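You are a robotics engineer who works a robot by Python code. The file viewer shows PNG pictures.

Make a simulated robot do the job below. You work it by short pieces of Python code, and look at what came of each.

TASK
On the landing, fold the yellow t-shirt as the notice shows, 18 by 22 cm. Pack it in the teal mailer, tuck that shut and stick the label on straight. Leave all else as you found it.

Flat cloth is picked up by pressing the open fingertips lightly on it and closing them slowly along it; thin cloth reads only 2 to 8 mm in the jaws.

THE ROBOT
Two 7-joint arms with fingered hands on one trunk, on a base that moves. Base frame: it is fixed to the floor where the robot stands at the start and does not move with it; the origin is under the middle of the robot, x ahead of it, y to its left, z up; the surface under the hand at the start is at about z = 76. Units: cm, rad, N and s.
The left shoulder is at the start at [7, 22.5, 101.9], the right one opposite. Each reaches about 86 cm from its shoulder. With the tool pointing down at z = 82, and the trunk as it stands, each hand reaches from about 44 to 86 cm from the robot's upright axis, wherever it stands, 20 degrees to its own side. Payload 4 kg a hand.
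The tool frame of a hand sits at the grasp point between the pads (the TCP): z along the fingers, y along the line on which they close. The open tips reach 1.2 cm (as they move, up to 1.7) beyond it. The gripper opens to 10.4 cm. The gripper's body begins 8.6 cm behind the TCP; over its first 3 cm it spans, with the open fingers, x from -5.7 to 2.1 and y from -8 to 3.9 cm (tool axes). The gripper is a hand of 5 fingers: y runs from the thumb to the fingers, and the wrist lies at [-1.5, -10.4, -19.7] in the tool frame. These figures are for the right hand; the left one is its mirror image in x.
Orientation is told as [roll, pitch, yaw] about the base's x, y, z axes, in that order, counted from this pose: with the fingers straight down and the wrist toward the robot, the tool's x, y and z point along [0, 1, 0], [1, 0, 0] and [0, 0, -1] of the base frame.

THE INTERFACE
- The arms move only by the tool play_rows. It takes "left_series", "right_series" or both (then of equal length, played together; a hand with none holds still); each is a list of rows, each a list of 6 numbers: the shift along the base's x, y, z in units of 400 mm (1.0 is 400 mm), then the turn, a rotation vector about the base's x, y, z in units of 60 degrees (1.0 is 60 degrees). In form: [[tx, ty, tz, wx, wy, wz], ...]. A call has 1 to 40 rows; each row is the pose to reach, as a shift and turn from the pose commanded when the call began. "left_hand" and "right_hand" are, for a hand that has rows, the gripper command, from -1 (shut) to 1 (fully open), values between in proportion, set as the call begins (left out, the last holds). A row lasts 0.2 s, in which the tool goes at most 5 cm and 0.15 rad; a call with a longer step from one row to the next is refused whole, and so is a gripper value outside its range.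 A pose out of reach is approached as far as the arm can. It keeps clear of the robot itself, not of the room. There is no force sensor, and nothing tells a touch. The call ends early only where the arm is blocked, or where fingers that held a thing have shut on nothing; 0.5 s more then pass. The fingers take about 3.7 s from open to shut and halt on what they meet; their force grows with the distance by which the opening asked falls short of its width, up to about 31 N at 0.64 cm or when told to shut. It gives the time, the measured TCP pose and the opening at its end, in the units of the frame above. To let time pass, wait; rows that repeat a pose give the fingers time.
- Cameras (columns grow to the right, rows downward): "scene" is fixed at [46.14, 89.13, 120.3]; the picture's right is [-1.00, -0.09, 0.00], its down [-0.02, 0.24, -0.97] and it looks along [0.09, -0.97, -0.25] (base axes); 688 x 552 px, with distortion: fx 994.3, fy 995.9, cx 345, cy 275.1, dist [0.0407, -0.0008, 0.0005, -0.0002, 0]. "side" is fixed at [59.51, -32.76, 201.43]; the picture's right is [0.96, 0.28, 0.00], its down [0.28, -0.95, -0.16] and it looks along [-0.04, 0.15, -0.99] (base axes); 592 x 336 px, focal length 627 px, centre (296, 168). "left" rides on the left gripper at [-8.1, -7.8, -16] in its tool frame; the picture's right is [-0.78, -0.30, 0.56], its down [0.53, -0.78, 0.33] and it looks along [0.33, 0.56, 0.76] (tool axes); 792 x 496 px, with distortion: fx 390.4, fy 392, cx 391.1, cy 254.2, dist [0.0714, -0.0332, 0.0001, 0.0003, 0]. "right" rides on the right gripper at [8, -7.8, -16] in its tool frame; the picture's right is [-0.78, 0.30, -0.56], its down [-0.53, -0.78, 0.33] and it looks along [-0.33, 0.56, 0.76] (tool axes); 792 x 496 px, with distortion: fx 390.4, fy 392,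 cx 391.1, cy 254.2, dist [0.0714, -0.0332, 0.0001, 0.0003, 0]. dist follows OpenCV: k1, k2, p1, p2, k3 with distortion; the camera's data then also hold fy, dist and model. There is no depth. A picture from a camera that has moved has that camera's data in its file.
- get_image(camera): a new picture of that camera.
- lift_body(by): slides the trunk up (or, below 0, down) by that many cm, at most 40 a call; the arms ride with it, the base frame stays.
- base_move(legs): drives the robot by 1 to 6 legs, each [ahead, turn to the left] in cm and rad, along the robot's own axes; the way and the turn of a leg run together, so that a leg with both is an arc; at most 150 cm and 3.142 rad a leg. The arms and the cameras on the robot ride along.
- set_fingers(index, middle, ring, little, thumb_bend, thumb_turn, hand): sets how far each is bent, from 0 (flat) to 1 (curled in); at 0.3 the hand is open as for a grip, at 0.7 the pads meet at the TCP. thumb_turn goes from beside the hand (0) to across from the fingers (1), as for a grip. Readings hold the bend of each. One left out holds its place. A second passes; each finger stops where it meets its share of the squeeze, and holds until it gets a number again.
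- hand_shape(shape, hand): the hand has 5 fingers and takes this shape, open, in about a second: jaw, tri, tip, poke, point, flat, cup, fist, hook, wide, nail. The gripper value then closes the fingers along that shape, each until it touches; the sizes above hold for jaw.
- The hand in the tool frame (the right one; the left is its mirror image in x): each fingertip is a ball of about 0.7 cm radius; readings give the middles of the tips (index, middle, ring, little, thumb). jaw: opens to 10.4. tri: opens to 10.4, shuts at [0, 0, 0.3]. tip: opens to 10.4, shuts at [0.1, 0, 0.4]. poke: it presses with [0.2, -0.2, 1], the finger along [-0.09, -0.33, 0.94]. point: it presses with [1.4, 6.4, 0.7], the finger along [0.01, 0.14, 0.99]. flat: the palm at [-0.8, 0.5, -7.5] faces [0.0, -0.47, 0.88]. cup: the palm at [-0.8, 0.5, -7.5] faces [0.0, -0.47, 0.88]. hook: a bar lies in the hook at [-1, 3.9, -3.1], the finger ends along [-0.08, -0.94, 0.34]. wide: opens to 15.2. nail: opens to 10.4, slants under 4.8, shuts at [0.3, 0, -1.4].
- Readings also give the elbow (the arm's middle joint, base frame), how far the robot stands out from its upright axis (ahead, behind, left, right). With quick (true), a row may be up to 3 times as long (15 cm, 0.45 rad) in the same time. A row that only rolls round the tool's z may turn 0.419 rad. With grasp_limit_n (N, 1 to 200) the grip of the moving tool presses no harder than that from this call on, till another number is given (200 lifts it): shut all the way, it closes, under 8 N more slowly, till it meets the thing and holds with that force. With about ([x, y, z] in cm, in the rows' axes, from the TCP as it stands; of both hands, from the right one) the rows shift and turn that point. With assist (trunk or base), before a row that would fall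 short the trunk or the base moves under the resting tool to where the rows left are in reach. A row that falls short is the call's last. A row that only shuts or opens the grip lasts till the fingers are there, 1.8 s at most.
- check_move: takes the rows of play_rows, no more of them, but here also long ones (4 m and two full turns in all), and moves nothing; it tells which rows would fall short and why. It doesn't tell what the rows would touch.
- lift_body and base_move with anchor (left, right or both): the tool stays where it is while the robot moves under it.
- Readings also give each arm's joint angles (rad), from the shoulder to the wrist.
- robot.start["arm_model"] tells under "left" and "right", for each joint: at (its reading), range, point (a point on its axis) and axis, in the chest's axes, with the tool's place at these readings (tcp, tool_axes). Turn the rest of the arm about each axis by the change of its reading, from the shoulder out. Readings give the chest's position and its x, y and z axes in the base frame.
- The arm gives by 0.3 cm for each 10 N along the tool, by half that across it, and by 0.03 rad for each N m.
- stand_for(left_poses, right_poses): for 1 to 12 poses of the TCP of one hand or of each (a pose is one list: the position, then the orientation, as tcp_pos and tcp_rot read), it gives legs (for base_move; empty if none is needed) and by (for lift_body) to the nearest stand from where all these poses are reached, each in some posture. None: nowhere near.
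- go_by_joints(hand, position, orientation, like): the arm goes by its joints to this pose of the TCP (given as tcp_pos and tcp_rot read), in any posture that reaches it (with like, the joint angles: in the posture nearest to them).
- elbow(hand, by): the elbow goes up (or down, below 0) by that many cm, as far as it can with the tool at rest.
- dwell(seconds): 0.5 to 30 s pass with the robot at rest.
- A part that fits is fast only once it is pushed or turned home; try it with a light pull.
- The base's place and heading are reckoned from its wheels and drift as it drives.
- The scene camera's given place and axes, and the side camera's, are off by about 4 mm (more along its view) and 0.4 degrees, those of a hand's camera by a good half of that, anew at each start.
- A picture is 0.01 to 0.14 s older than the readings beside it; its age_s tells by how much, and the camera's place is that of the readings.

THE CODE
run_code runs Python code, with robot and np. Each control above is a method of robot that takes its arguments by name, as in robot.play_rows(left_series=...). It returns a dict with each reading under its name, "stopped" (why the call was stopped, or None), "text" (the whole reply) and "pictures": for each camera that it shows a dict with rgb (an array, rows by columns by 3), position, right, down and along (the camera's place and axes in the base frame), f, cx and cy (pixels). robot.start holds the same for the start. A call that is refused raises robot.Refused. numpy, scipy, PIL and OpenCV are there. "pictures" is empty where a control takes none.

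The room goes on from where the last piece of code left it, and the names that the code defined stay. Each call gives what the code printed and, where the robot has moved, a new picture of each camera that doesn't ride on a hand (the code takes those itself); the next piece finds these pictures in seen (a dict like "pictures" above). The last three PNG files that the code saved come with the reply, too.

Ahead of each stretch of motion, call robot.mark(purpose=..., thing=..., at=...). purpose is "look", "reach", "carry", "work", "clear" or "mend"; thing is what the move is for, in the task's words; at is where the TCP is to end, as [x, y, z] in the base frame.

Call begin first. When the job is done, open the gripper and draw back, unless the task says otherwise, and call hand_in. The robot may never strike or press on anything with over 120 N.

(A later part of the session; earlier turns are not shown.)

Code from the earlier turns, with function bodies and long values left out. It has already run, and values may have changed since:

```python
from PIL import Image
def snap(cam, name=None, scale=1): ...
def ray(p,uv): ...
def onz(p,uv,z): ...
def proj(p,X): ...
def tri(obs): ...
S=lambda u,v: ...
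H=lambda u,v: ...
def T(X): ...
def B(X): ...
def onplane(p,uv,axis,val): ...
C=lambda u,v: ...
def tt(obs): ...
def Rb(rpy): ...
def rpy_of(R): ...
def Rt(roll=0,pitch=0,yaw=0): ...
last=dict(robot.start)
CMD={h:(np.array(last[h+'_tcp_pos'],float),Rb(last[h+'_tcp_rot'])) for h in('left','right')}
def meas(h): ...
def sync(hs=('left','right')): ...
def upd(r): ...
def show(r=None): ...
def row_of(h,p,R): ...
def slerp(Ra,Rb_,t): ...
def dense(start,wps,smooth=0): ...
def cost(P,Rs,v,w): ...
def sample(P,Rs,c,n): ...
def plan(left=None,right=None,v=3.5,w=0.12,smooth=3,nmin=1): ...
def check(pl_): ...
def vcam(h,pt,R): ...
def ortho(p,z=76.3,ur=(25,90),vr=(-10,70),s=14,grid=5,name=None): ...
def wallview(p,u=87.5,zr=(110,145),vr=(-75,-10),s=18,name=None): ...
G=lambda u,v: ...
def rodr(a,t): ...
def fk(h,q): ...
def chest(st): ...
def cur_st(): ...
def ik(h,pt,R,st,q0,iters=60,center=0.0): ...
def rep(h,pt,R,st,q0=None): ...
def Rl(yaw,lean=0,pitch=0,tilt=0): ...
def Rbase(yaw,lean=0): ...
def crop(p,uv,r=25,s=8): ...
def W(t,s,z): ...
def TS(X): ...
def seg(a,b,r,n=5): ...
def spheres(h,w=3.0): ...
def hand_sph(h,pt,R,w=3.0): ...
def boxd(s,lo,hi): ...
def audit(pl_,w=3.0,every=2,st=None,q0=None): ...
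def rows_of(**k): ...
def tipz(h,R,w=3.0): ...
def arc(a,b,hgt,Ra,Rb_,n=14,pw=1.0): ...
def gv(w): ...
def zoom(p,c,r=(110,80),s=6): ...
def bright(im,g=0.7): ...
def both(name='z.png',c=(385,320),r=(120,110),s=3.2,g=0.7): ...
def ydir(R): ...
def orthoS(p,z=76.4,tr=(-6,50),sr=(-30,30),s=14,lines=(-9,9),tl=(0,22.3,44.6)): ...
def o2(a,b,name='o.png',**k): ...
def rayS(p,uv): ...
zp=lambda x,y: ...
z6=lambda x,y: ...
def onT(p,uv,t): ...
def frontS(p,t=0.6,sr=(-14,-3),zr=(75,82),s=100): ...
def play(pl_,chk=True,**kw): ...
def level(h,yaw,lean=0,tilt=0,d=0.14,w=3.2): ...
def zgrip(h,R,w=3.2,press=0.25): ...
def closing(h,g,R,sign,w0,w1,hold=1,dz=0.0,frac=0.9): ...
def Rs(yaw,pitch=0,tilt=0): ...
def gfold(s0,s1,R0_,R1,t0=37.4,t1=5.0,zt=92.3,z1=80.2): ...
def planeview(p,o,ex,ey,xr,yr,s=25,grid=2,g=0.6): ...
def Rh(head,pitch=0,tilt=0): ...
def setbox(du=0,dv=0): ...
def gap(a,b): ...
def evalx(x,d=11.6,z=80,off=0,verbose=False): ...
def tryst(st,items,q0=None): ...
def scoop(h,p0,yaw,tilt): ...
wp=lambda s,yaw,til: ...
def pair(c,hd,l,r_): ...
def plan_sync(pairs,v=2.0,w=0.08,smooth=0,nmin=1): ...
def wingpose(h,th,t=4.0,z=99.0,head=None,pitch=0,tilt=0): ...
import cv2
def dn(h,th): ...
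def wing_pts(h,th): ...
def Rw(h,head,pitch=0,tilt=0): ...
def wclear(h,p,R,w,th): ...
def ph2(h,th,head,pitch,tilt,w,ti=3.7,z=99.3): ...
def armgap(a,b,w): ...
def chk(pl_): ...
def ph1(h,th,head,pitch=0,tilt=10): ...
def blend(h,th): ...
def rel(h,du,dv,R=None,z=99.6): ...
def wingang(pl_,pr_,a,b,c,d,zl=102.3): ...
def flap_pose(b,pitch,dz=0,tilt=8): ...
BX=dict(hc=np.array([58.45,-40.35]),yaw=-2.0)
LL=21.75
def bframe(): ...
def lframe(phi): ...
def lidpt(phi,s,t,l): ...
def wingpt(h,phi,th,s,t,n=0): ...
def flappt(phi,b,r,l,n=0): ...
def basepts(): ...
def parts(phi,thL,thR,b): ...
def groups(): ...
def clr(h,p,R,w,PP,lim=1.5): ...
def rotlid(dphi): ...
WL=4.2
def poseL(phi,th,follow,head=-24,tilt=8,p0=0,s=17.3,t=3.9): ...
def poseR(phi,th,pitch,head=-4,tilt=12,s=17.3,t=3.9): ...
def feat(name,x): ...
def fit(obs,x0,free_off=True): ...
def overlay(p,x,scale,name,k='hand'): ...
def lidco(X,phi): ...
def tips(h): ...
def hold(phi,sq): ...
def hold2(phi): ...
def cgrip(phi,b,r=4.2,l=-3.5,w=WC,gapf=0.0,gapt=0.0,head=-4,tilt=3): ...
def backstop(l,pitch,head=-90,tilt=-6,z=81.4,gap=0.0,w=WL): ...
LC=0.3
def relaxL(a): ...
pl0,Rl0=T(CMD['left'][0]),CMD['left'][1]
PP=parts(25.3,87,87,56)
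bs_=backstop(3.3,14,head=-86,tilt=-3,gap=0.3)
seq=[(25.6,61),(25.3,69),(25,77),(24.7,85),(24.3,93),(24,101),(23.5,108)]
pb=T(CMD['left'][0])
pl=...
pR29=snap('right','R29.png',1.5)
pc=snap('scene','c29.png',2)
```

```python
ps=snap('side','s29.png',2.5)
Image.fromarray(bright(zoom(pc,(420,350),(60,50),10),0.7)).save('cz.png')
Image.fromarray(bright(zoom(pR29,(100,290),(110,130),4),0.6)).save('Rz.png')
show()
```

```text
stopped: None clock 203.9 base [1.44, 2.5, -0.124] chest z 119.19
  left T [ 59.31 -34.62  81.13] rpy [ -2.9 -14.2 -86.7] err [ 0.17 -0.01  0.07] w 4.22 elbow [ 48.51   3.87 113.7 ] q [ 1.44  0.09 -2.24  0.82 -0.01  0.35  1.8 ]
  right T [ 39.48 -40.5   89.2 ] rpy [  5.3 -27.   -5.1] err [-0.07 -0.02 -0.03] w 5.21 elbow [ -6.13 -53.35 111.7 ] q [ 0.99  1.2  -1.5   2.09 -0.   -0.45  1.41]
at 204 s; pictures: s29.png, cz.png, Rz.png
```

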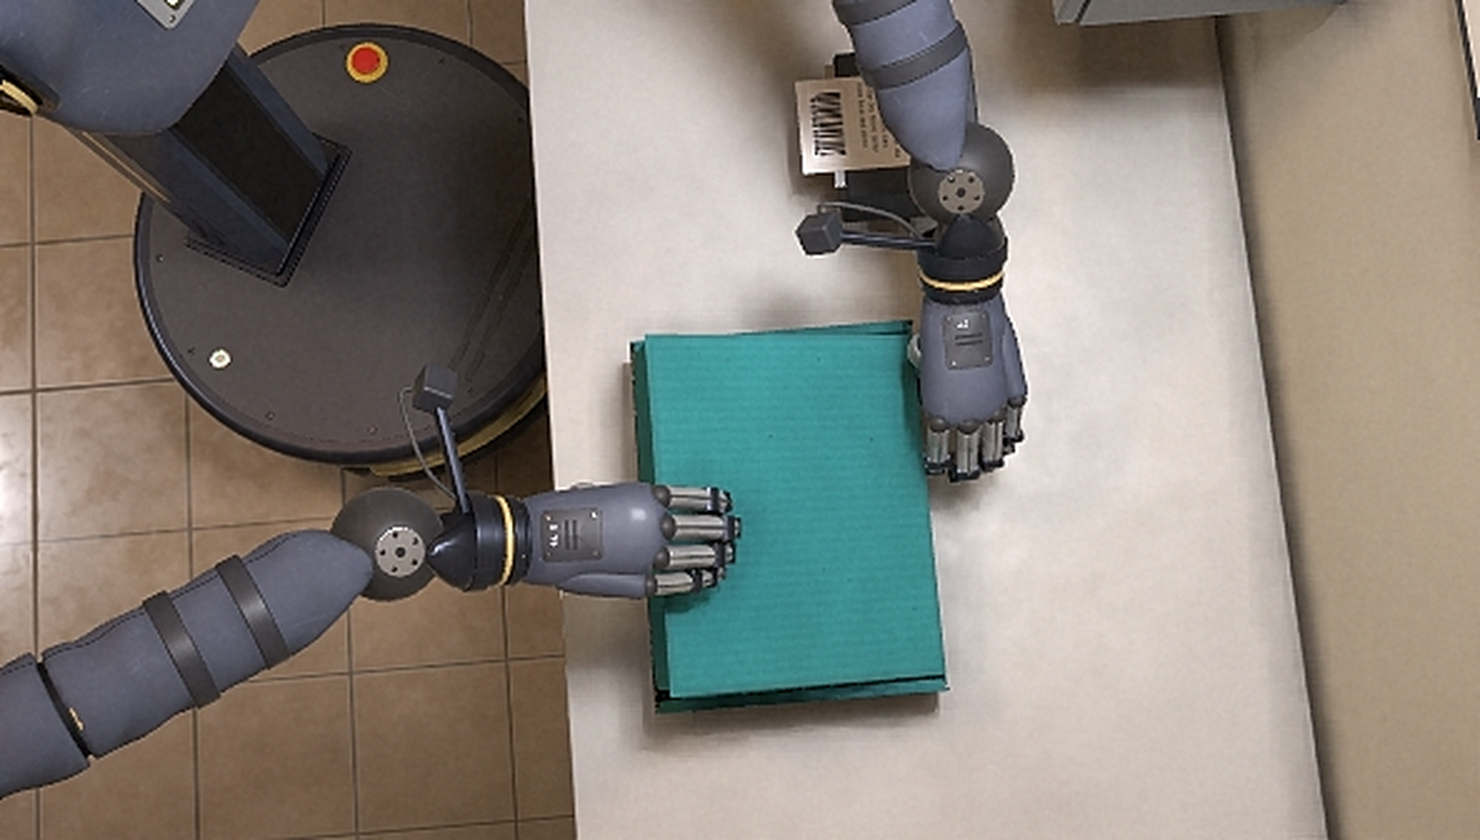

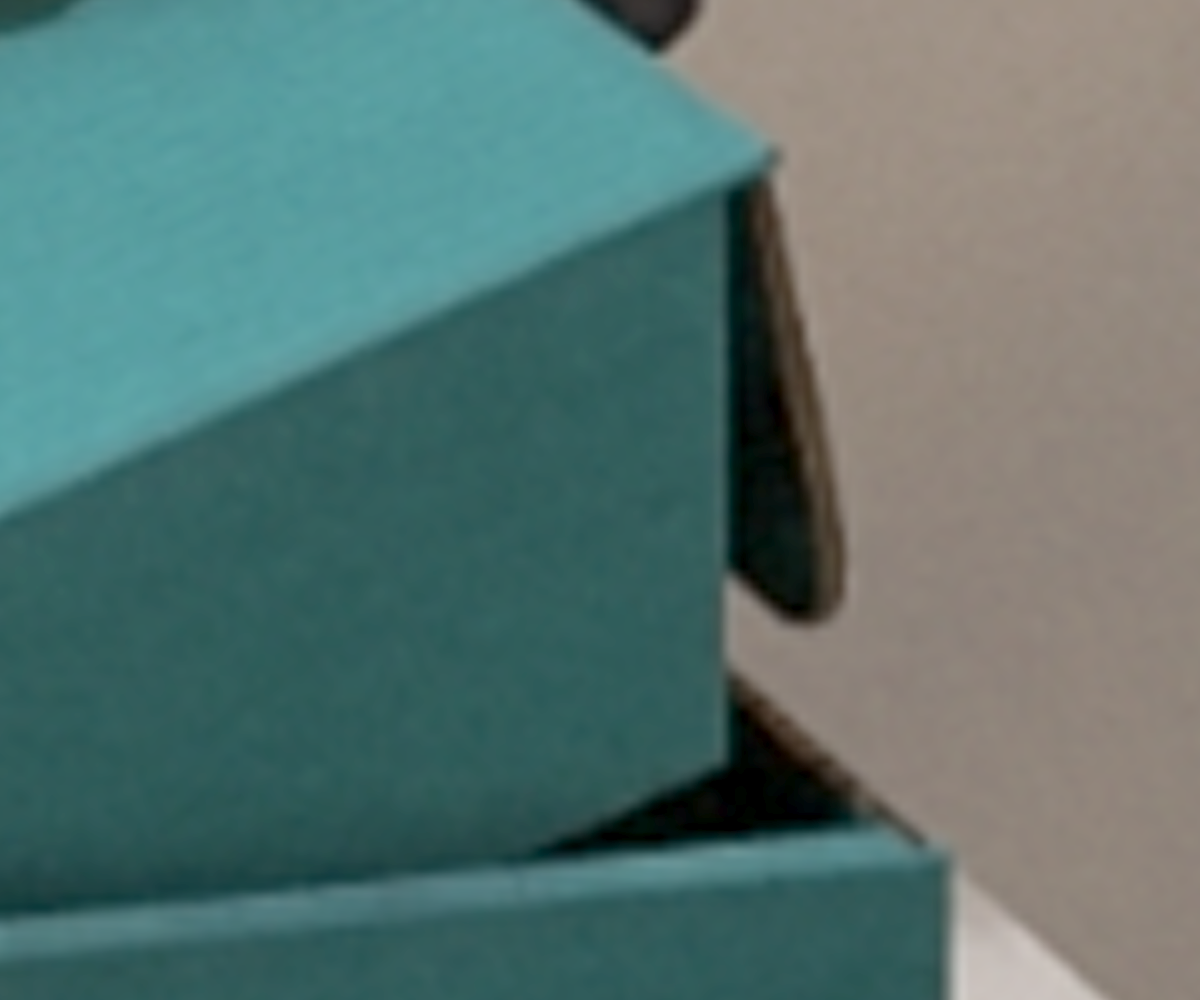

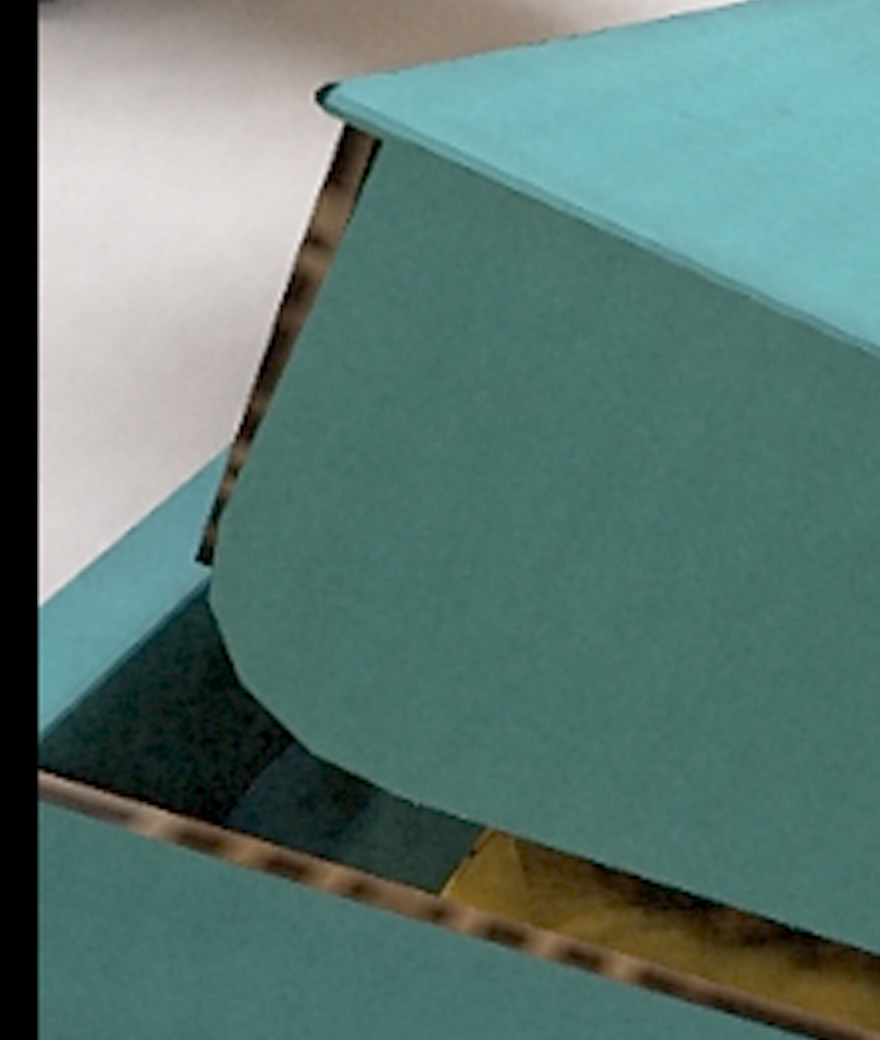

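```python
obs=[('cL',pR29,H(106,277),'hand'),('BL',pR29,H(297,218),'hand'),('fL',pR29,(100-110+330/4,290-130+765/4),'hand'),('wLt',pR29,(100-110+203/4,290-130+563/4),'hand'),
('FL',pc,(454.8,385.8),'scene'),('cL',pc,(437.8,315.2),'scene'),('fL',pc,(442.3,361.8),'scene'),('wLt',pc,(432.7,376.5),'scene'),('BL',pc,C(499,815),'scene'),
('FL',ps,S(631,342),'side'),('FR',ps,S(657,712),'side'),('BL',ps,S(912,321),'side'),('BR',ps,S(948,689),'side'),('cL',ps,S(646,336),'side'),('cR',ps,S(670,697),'side')]
x=fit(obs,np.array([22,90,90,101.]))
overlay(pR29,x,1.5,'ov1.png')
tp=tips('right');print(tp)
print('lidco tips',[np.round(lidco(t,x[0]),2) for t in tp])
for phi,b in[(x[0],x[3]),(17,x[3]),(17,104),(16.5,106)]:
    q=flappt(phi,b,6.3,0);print(phi,b,q,'dist from hinge',BX['hc'][0]-q[0])
```

```text
hc [ 58.25 -40.62] yaw -0.3 phi,thL,thR,beta [20.2 88.3 90.  96.1] side off [1.01 0.44]
{'cLh': 0.05, 'BLh': 0.19, 'fLh': 0.48, 'wLth': 0.28, 'FLs': 0.15, 'cLs': 0.23, 'fLs': 0.14, 'wLts': 0.28, 'BLs': 0.16, 'FRs': 0.23, 'BRs': 0.25, 'cRs': 0.06}
[[ 42.48 -40.19  90.35]
 [ 42.51 -41.87  90.19]
 [ 42.18 -43.55  90.46]
 [ 41.8  -45.05  91.52]
 [ 36.52 -40.34  87.26]]
lidco tips [array([17.37, -1.53,  0.33]), array([17.28, -1.4 , -1.35]), array([17.68, -1.54, -3.03]), array([18.39, -2.41, -4.53]), array([21.9 ,  3.43,  0.15])]
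20.242439335065967 96.12268642397837 [ 36.3  -40.49  84.32] dist from hinge 21.943130349731952
17 96.12268642397837 [ 36.26 -40.49  83.07] dist from hinge 21.98807389958295
17 104 [ 37.12 -40.49  82.97] dist from hinge 21.128954597656104
16.5 106 [ 37.34 -40.49  82.78] dist from hinge 20.908920103408853
at 204 s; pictures: ov1.png
```

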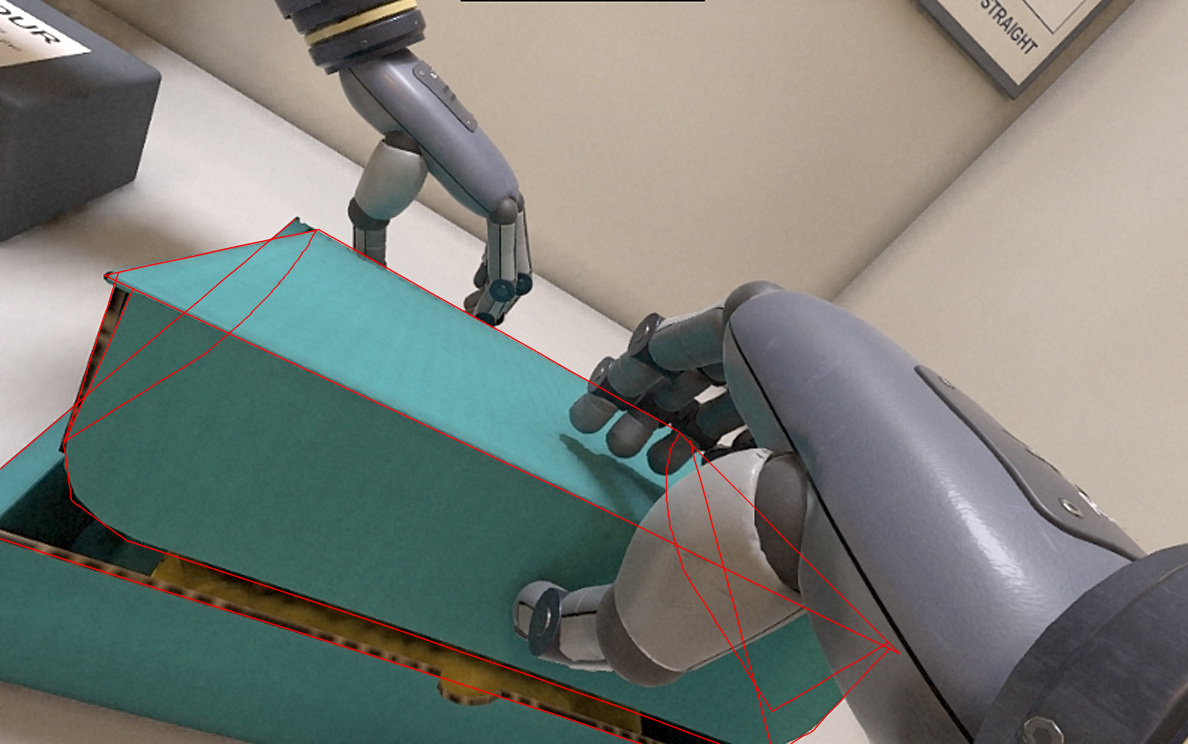

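```python
p0,R0_=CMD['right'];p0=T(p0)
wp=[(p0+[0.40,0,-0.55],R0_),(p0+[0.48,0,-1.3],R0_),(p0+[0.42,0,-2.45],R0_)]
pl=plan(right=wp,v=0.5,smooth=1)
robot.mark(purpose='work',thing='teal mailer: tuck the flap in',at=B(wp[-1][0]).tolist())
r=play(pl);show()
pR30=snap('right','R30.png',1.5);pc=snap('scene');Image.fromarray(bright(zoom(pc,(400,350),(110,80),6),0.7)).save('cz.png')
```

```text
stopped: None clock 205.7 base [1.44, 2.5, -0.124] chest z 119.19
  left T [ 59.45 -34.55  81.12] rpy [ -2.8 -14.2 -86.5] err [0.3  0.06 0.06] w 4.06 elbow [ 48.51   3.87 113.7 ] q [ 1.44  0.09 -2.24  0.82 -0.01  0.35  1.8 ]
  right T [ 39.86 -40.55  86.82] rpy [  5.2 -27.2  -5.1] err [-0.12 -0.06  0.04] w 5.08 elbow [ -5.67 -52.99 110.1 ] q [ 0.9   1.16 -1.46  2.03 -0.1  -0.43  1.46]
at 206 s; pictures: scene, side, R30.png, cz.png
```

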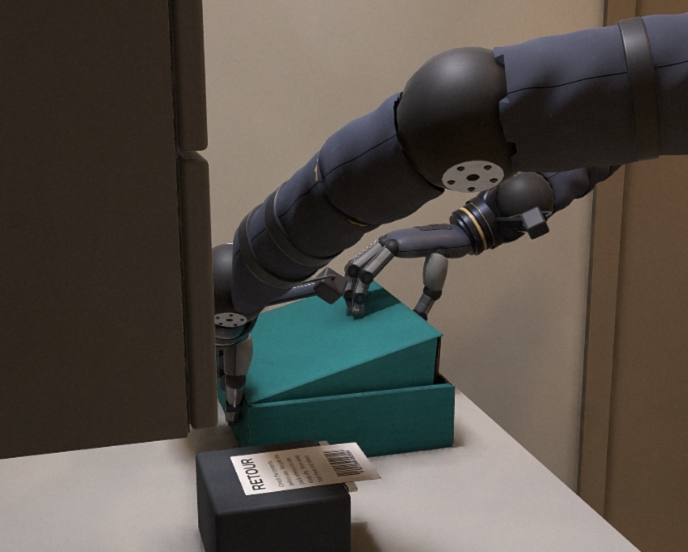

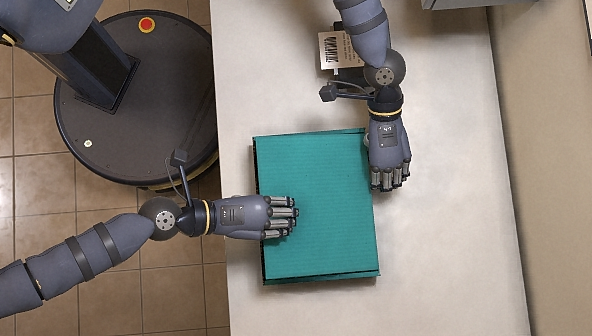

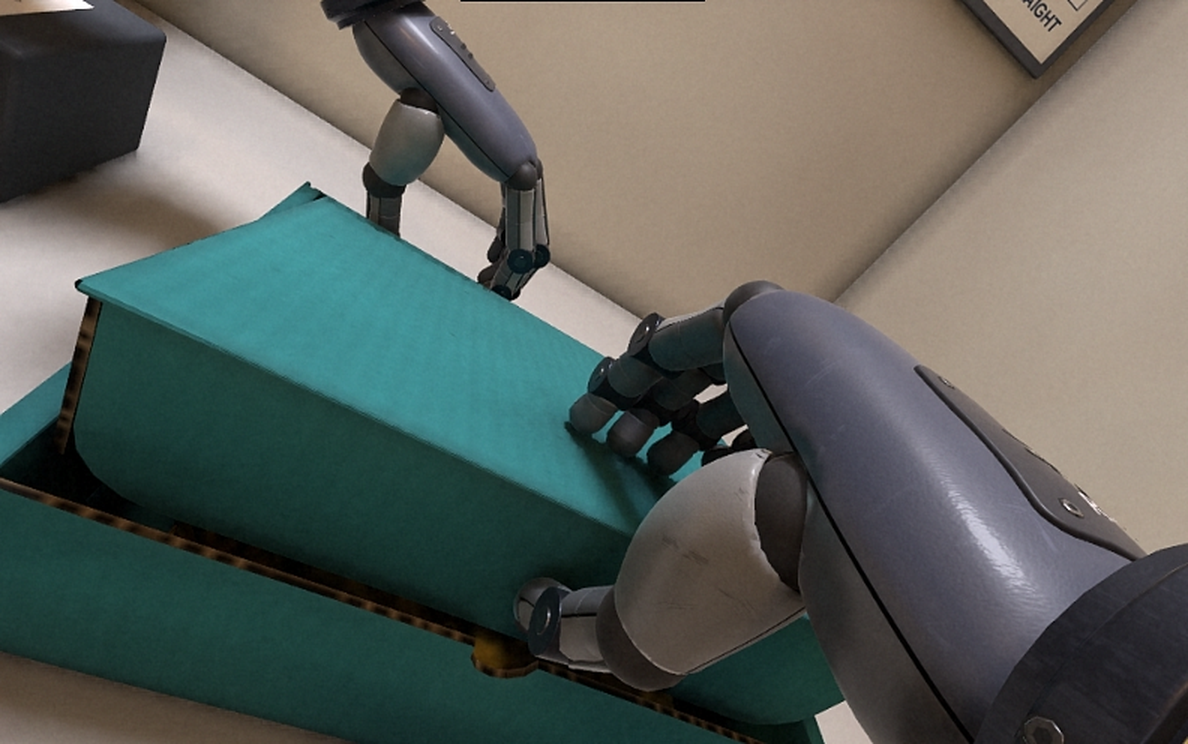

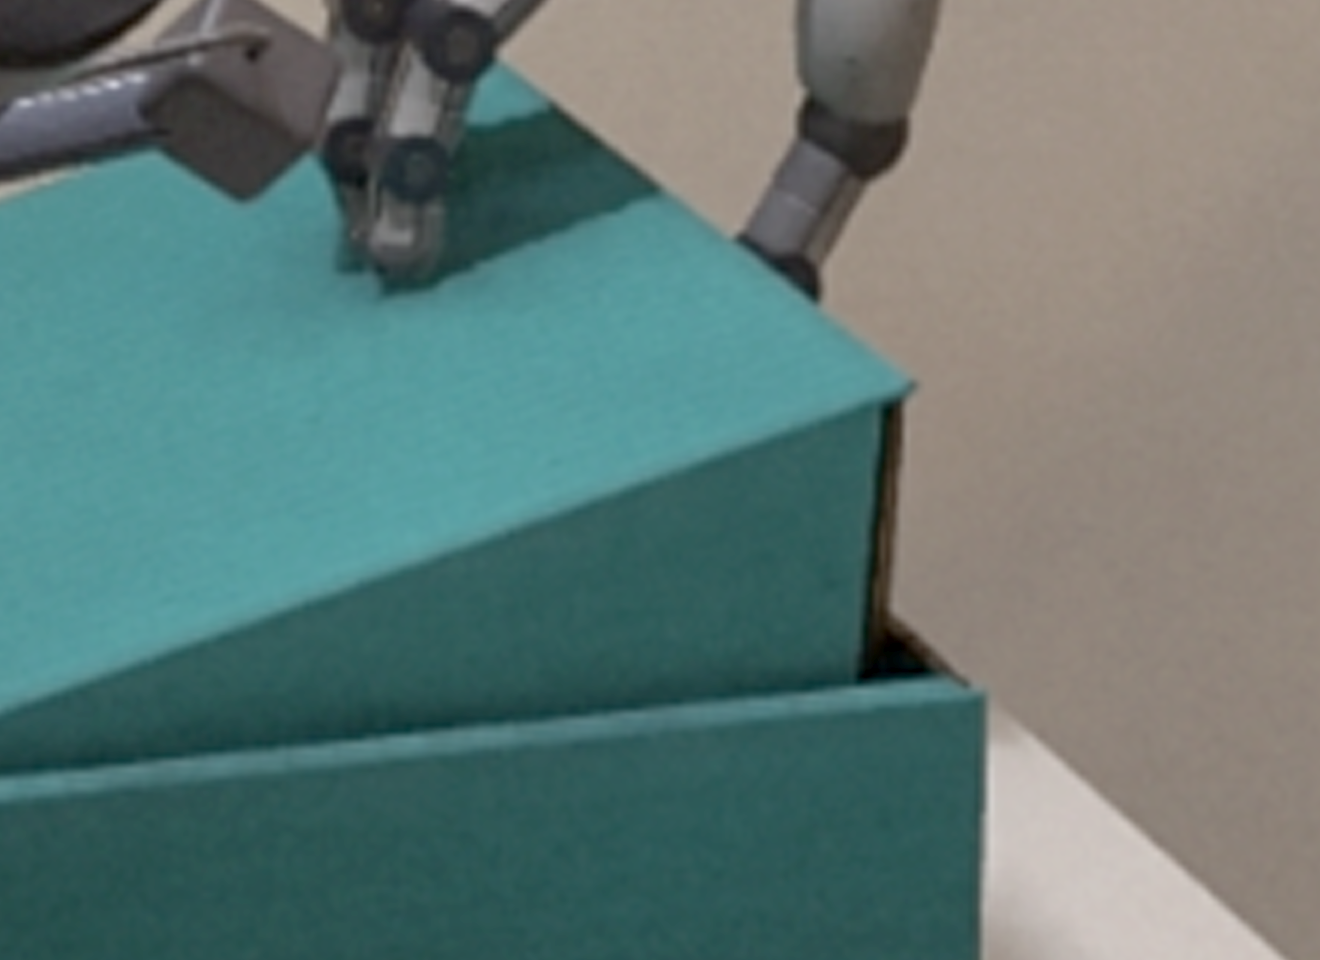

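```python
ps=seen['side']
obs=[('cL',pR30,H(77,286),'hand'),('BL',pR30,H(307,183),'hand'),
('FL',pc,(290+985/6,270+692/6),'scene'),('cL',pc,(290+916/6,270+385/6),'scene')]
Image.fromarray(cv2.resize(ps['rgb'],None,fx=2.5,fy=2.5,interpolation=cv2.INTER_CUBIC)).save('s30.png')
BX['hc']=np.array([58.42,-40.62]);BX['yaw']=-0.3
overlay(pR30,[14.6,88,90,106],1.5,'ov1.png')
tp=tips('right');print(tp,[np.round(lidco(t,14.6),2) for t in tp])
```

```text
[[ 42.85 -40.24  87.98]
 [ 42.88 -41.92  87.82]
 [ 42.55 -43.6   88.1 ]
 [ 42.17 -45.1   89.16]
 [ 36.95 -40.25  85.03]] [array([16.35, -0.99,  0.3 ]), array([16.27, -0.85, -1.38]), array([16.65, -1.03, -3.06]), array([17.28, -1.97, -4.56]), array([21.32,  3.36,  0.26])]
at 206 s; pictures: s30.png, ov1.png
```

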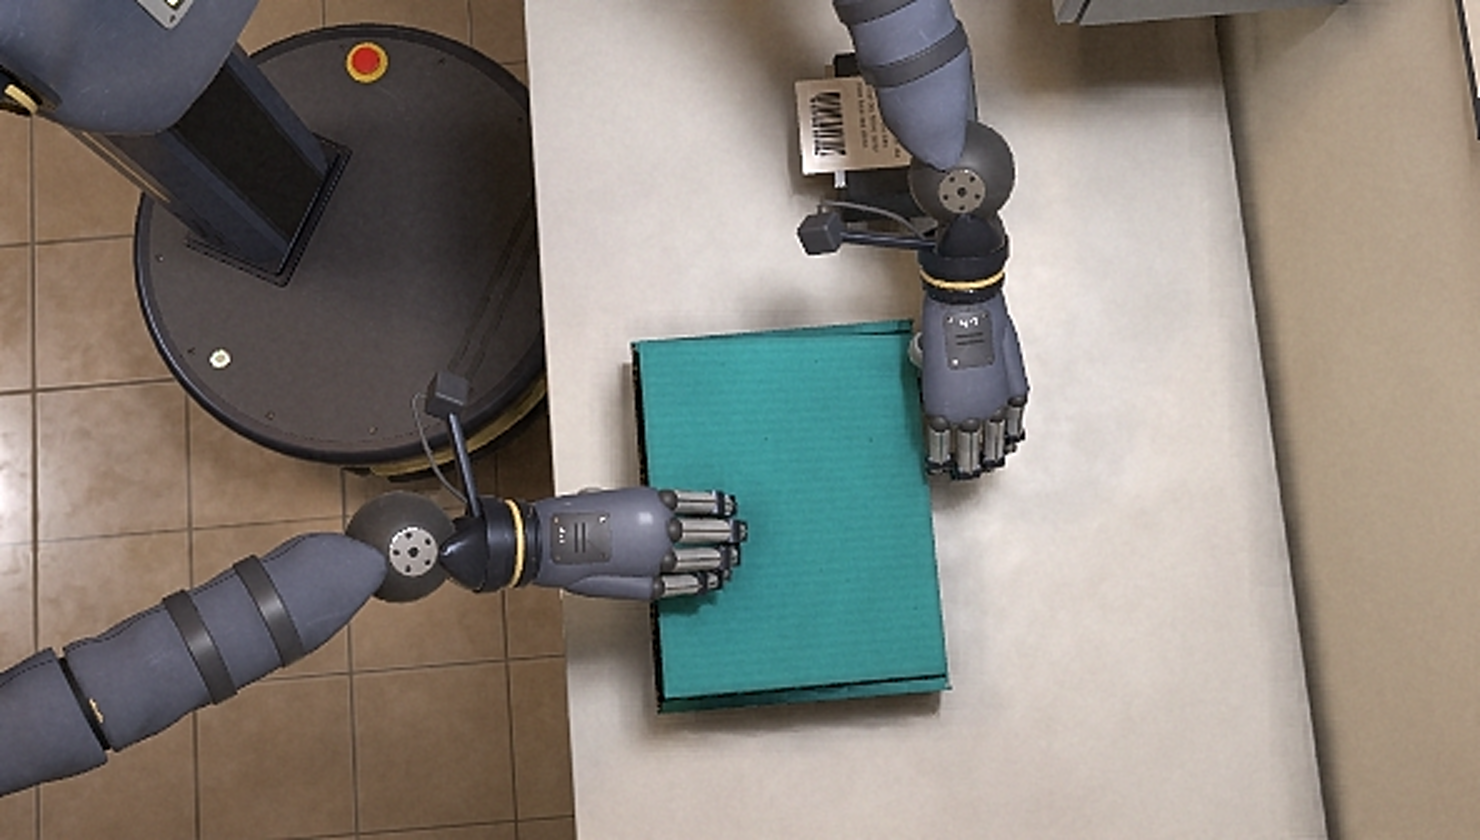

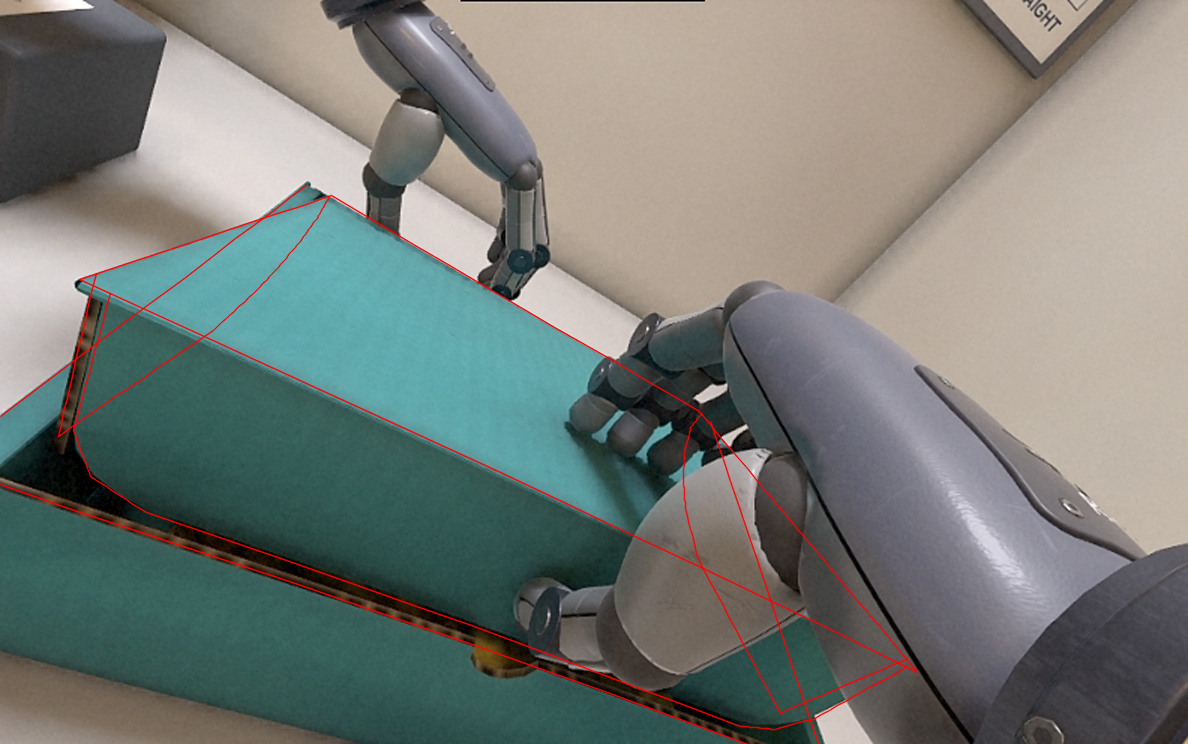

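```python
def lpress(phi,s,pitch,l=-1.38,t=-0.85,w=5.1,head=-4,tilt=3):
    R=rotlid(pitch)@Rh(BX['yaw']+head,0,tilt)
    return lidpt(phi,s,t,l)-tipz('right',R,w)[1],R
print(T(CMD['right'][0]),lpress(14.6,16.27,27)[0])
seq=[(12.0,16.3,22),(9.5,16.3,15),(6.5,16.3,9),(3.5,16.3,5),(0.5,16.3,4)]
wp=[lpress(*a) for a in seq]
for a,(p,R) in zip(seq,wp):
    th=p+tipz('right',R,5.1)[4]
    print(a,p.round(2),'thumb',th.round(2),'crease',lidpt(a[0],LL,0,0).round(2),clr('right',p,R,5.1,parts(a[0],90,90,95),1.0))
pl=plan(right=wp,v=0.6,w=0.08,smooth=1);audit(pl,5.1);chk(pl)
```

```text
[ 39.97 -40.48  86.78] [ 39.85 -40.62  86.75]
(12.0, 16.3, 22) [ 39.53 -40.62  86.32] thumb [ 36.61 -40.36  84.81] crease [ 37.15 -40.51  87.42] idx-lid 0.2, oth-lid 0.0, th-flap -0.6
(9.5, 16.3, 15) [ 39.28 -40.61  86.01] thumb [ 36.2  -40.35  84.88] crease [ 36.97 -40.51  86.49] idx-lid 0.2, oth-lid 0.0, th-lid 0.6, th-flap -0.2
(6.5, 16.3, 9) [ 39.1  -40.61  85.51] thumb [ 35.91 -40.35  84.7 ] crease [ 36.81 -40.51  85.36] idx-lid 0.1, oth-lid 0.0, th-lid 0.3, th-flap 0.1
(3.5, 16.3, 5) [ 38.98 -40.61  84.89] thumb [ 35.75 -40.35  84.31] crease [ 36.71 -40.51  84.23] idx-lid 0.1, oth-lid 0.0, th-lid 0.2, th-flap 0.2
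(0.5, 16.3, 4) [ 38.91 -40.61  84.09] thumb [ 35.67 -40.35  83.57] crease [ 36.67 -40.51  83.09] idx-lid 0.1, oth-lid 0.0, th-lid 0.3, th-flap 0.3, th-base 0.5
  right {'err': 0.0, 'margin': 0.48, 'low': 82.85, 'letter': 39.07, 'disp': 25.03, 'lid': 14.24, 'front': 0.98, 'wL': 12.26, 'wR': 8.17, 'wall': 14.15}
  between arms 13.4, rows 7
7 rows: ['every row is in reach']
at 206 s; pictures: scene, side
```

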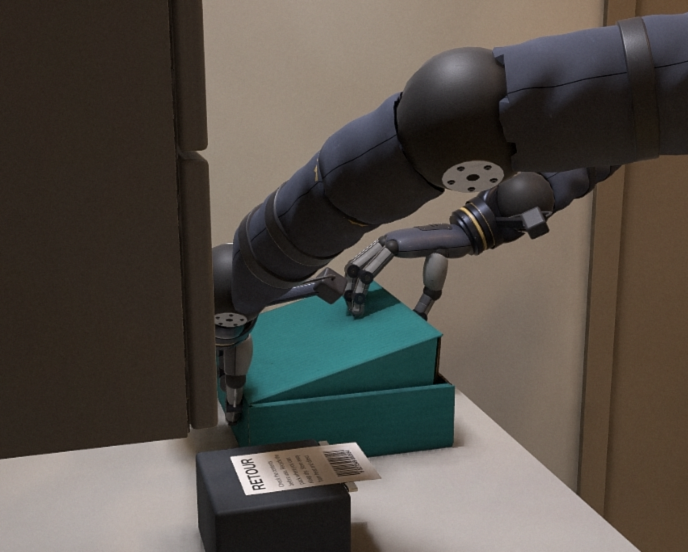

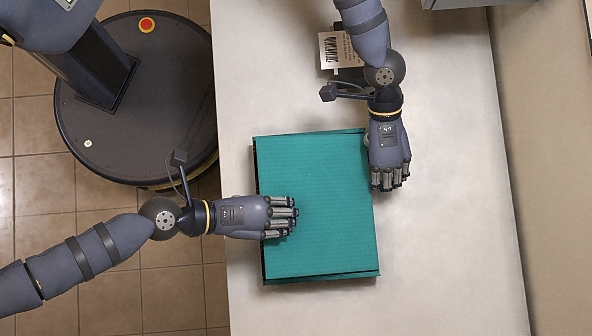

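```python
W2=5.9
seq=[(12.0,16.2,22),(9.5,16.2,15),(6.5,16.2,9.5),(4.2,16.2,6.5),(2.2,16.2,5)]
wp=[lpress(*a,w=W2,l=-1.3) for a in seq]
pl=plan(right=wp,v=0.6,w=0.08,smooth=1)
robot.mark(purpose='work',thing='teal mailer: press the lid shut',at=B(wp[-1][0]).tolist())
r=play(pl,right_hand=gv(W2));show();print(r['text'][:600])
pR31=snap('right','R31.png',1.5);pc=snap('scene');Image.fromarray(bright(zoom(pc,(360,370),(130,90),5),0.7)).save('cz.png');print(tips('right'))
```

```text
stopped: None clock 207.3 base [1.44, 2.5, -0.124] chest z 119.17
  left T [ 59.16 -34.65  81.09] rpy [ -2.9 -14.2 -86.8] err [ 0.02 -0.04  0.03] w 4.25 elbow [ 48.51   3.87 113.7 ] q [ 1.44  0.08 -2.24  0.82 -0.01  0.35  1.8 ]
  right T [ 38.89 -40.54  84.59] rpy [ 3.4 -5.3 -4.4] err [ 0.25 -0.04  0.11] w 5.86 elbow [  0.24 -54.08 114.8 ] q [ 1.35  1.05 -1.83  1.97  0.69 -0.61  0.97]
clock: 207.3
left_tcp_pos: [67.65, -11.15, 81.09]
left_tcp_rot: [-0.051, -0.248, -1.148]
left_gripper_width: 4.25
left_shape: jaw
left_bend: [0.54, 0.54, 0.54, 0.54, 0.54, 1.0]
left_fingertips: [[-0.62, 2.81, 0.38], [1.13, 2.83, 0.4], [2.79, 2.87, 0.01], [4.12, 3.16, -1.17], [0.0, -2.92, 0.3]]
left_joint angles: [1.442, 0.084, -2.238, 0.824, -0.009, 0.347, 1.803]
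left_elbow: [43.9, 21.0, 113.7]
right_tcp_pos: [50.84, -23.91, 84.59]
right_tcp_rot: [0.059, -0.093, 0.29]
right_gripper_width: 5.86
right_shape: jaw
right_bend: [0.47, 0.47, 0.47, 0.48, 0.48, 1.0]
right_fingertips: [[0.59, 3.61, 0.37
[[ 42.56 -40.21  84.59]
 [ 42.56 -41.87  84.46]
 [ 42.36 -43.63  84.76]
 [ 42.42 -45.02  85.87]
 [ 35.25 -40.27  84.01]]
at 207 s; pictures: scene, side, R31.png, cz.png
```

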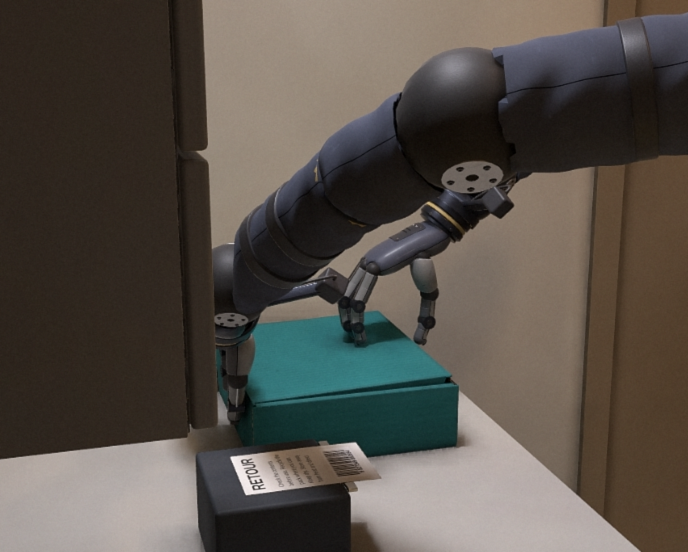

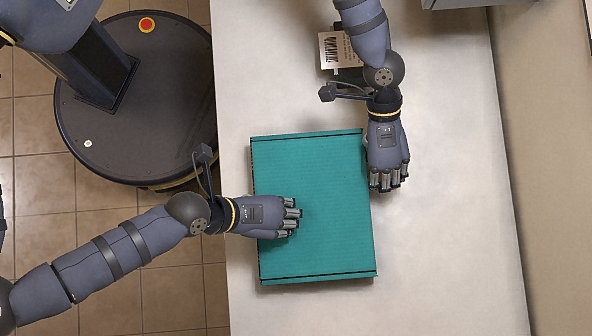

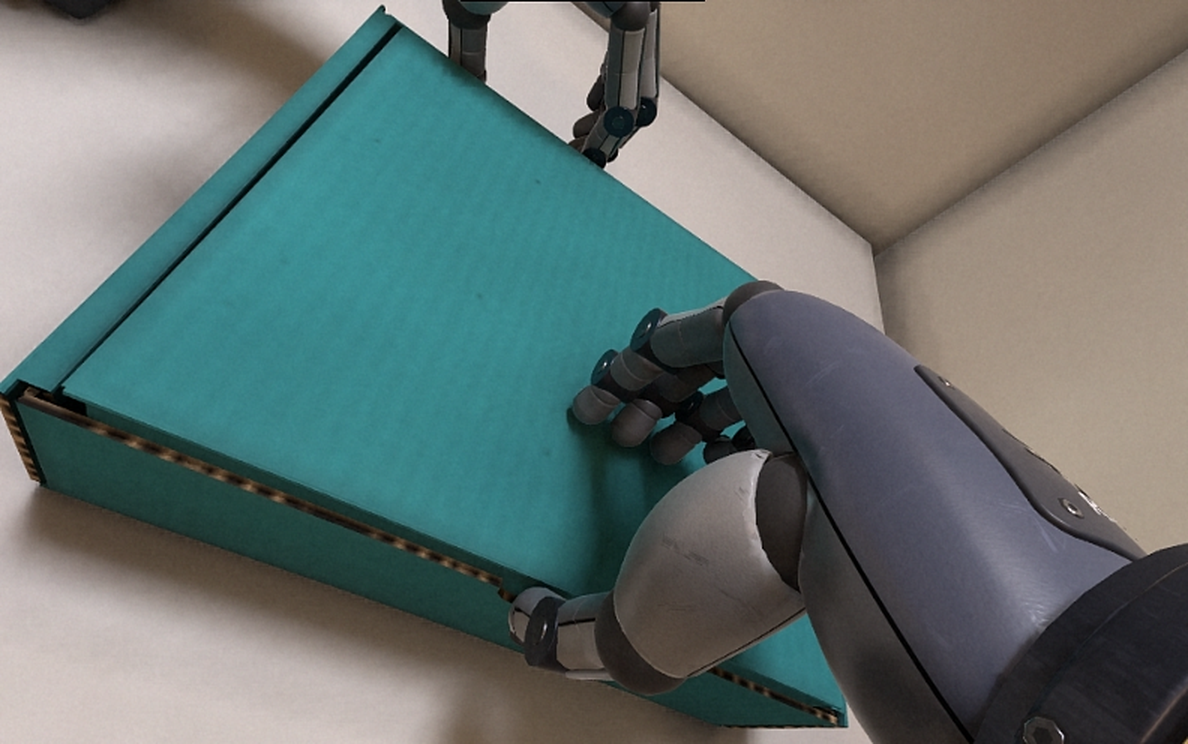

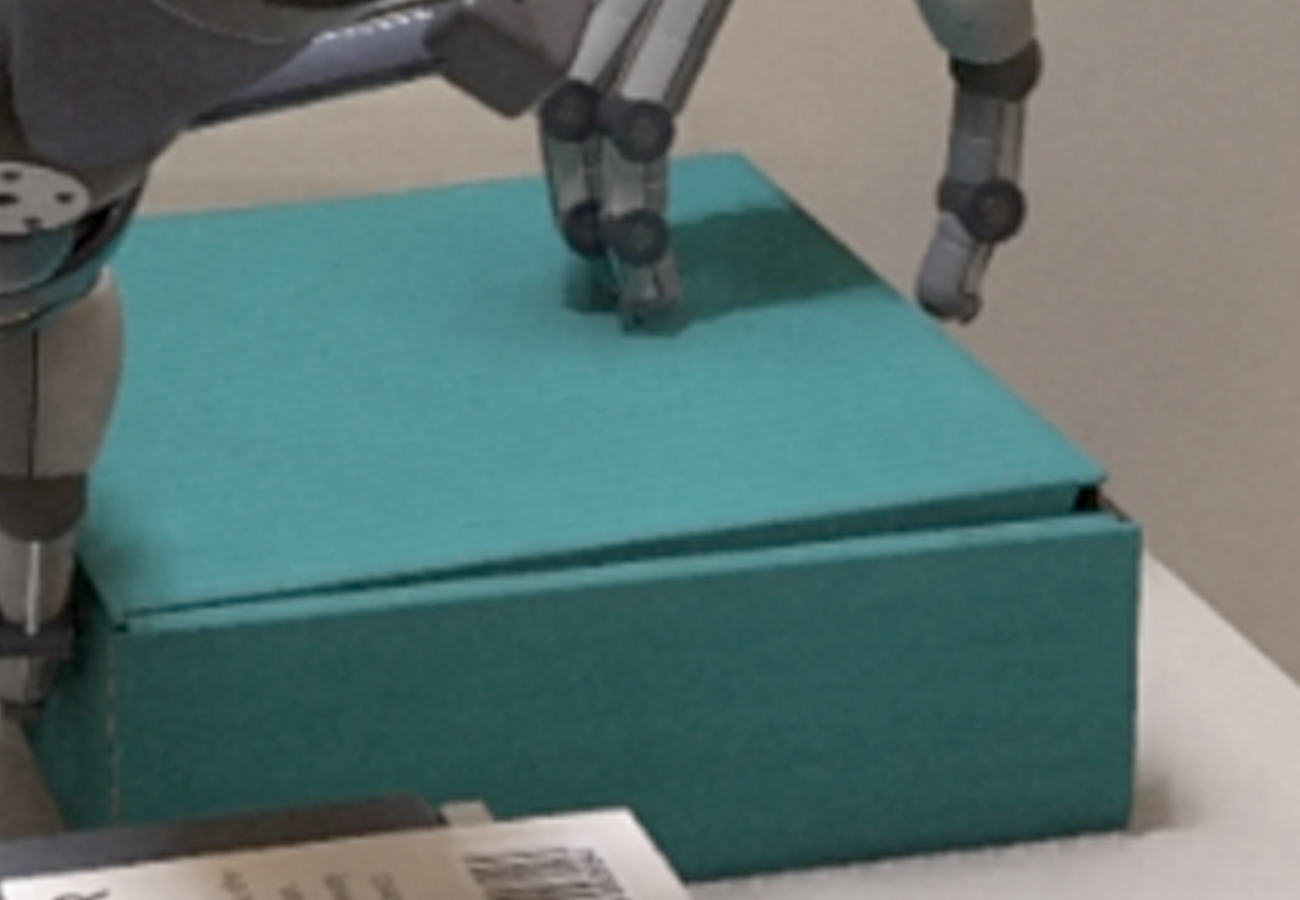

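```python
pc_,Rc_=CMD['right'];mid=T(pc_)+tipz('right',Rc_,W2)[1];print(mid)
R1=rotlid(2.5)@Rh(BX['yaw']-4,0,2);R2=rotlid(0)@Rh(BX['yaw']-4,0,1)
wp=[(mid+[0.03,0,-0.45]-tipz('right',R1,W2)[1],R1),(mid+[0.05,0,-0.85]-tipz('right',R2,W2)[1],R2)]
pl=plan(right=wp,v=0.3,w=0.04,smooth=1)
robot.mark(purpose='work',thing='teal mailer: press the lid shut',at=B(wp[-1][0]).tolist())
r=play(pl);show();print(r['text'][-500:])
pR32=snap('right','R32.png',1.5);pc=snap('scene');Image.fromarray(bright(zoom(pc,(360,370),(130,90),5),0.7)).save('cz.png');print(tips('right'))
```

```text
[ 42.26 -41.84  84.37]
stopped: None clock 208.4 base [1.44, 2.5, -0.124] chest z 119.18
  left T [ 59.16 -34.64  81.1 ] rpy [ -2.9 -14.2 -86.8] err [ 0.02 -0.03  0.04] w 4.09 elbow [ 48.51   3.87 113.7 ] q [ 1.44  0.08 -2.24  0.82 -0.01  0.35  1.8 ]
  right T [ 38.9  -40.53  84.05] rpy [ 1.1 -0.3 -4. ] err [ 0.18 -0.04  0.14] w 5.74 elbow [  2.2  -53.97 115.3 ] q [ 1.4   1.   -1.86  1.94  0.8  -0.69  0.9 ]
1.05, 3.45, 0.36], [-2.82, 3.69, 0.01], [-4.13, 3.96, -1.16], [-0.02, -3.69, 0.24]]
right_joint angles: [1.401, 0.997, -1.864, 1.936, 0.796, -0.695, 0.902]
right_elbow: [21.4, -49.6, 115.3]
right joints allow a turn about the tool's z of: [2.443, -0.349]
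trunk travel left (down, up): [-68.7, 25.3]
robot x, y, heading: [1.44, 2.5, -0.124]
stands out: [74.0, 27.0, 32.0, 56.0]
chest position: [1.61, 2.48, 119.18]
chest axes: [[0.992, -0.126, 0.0002], [0.126, 0.992, -0.0002], [-0.0002, 0.0002, 1.0]]
[[ 42.54 -40.19  83.71]
 [ 42.27 -41.81  83.69]
 [ 42.38 -43.6   84.  ]
 [ 42.55 -44.95  85.15]
 [ 35.22 -40.29  83.79]]
at 208 s; pictures: scene, side, R32.png, cz.png
```

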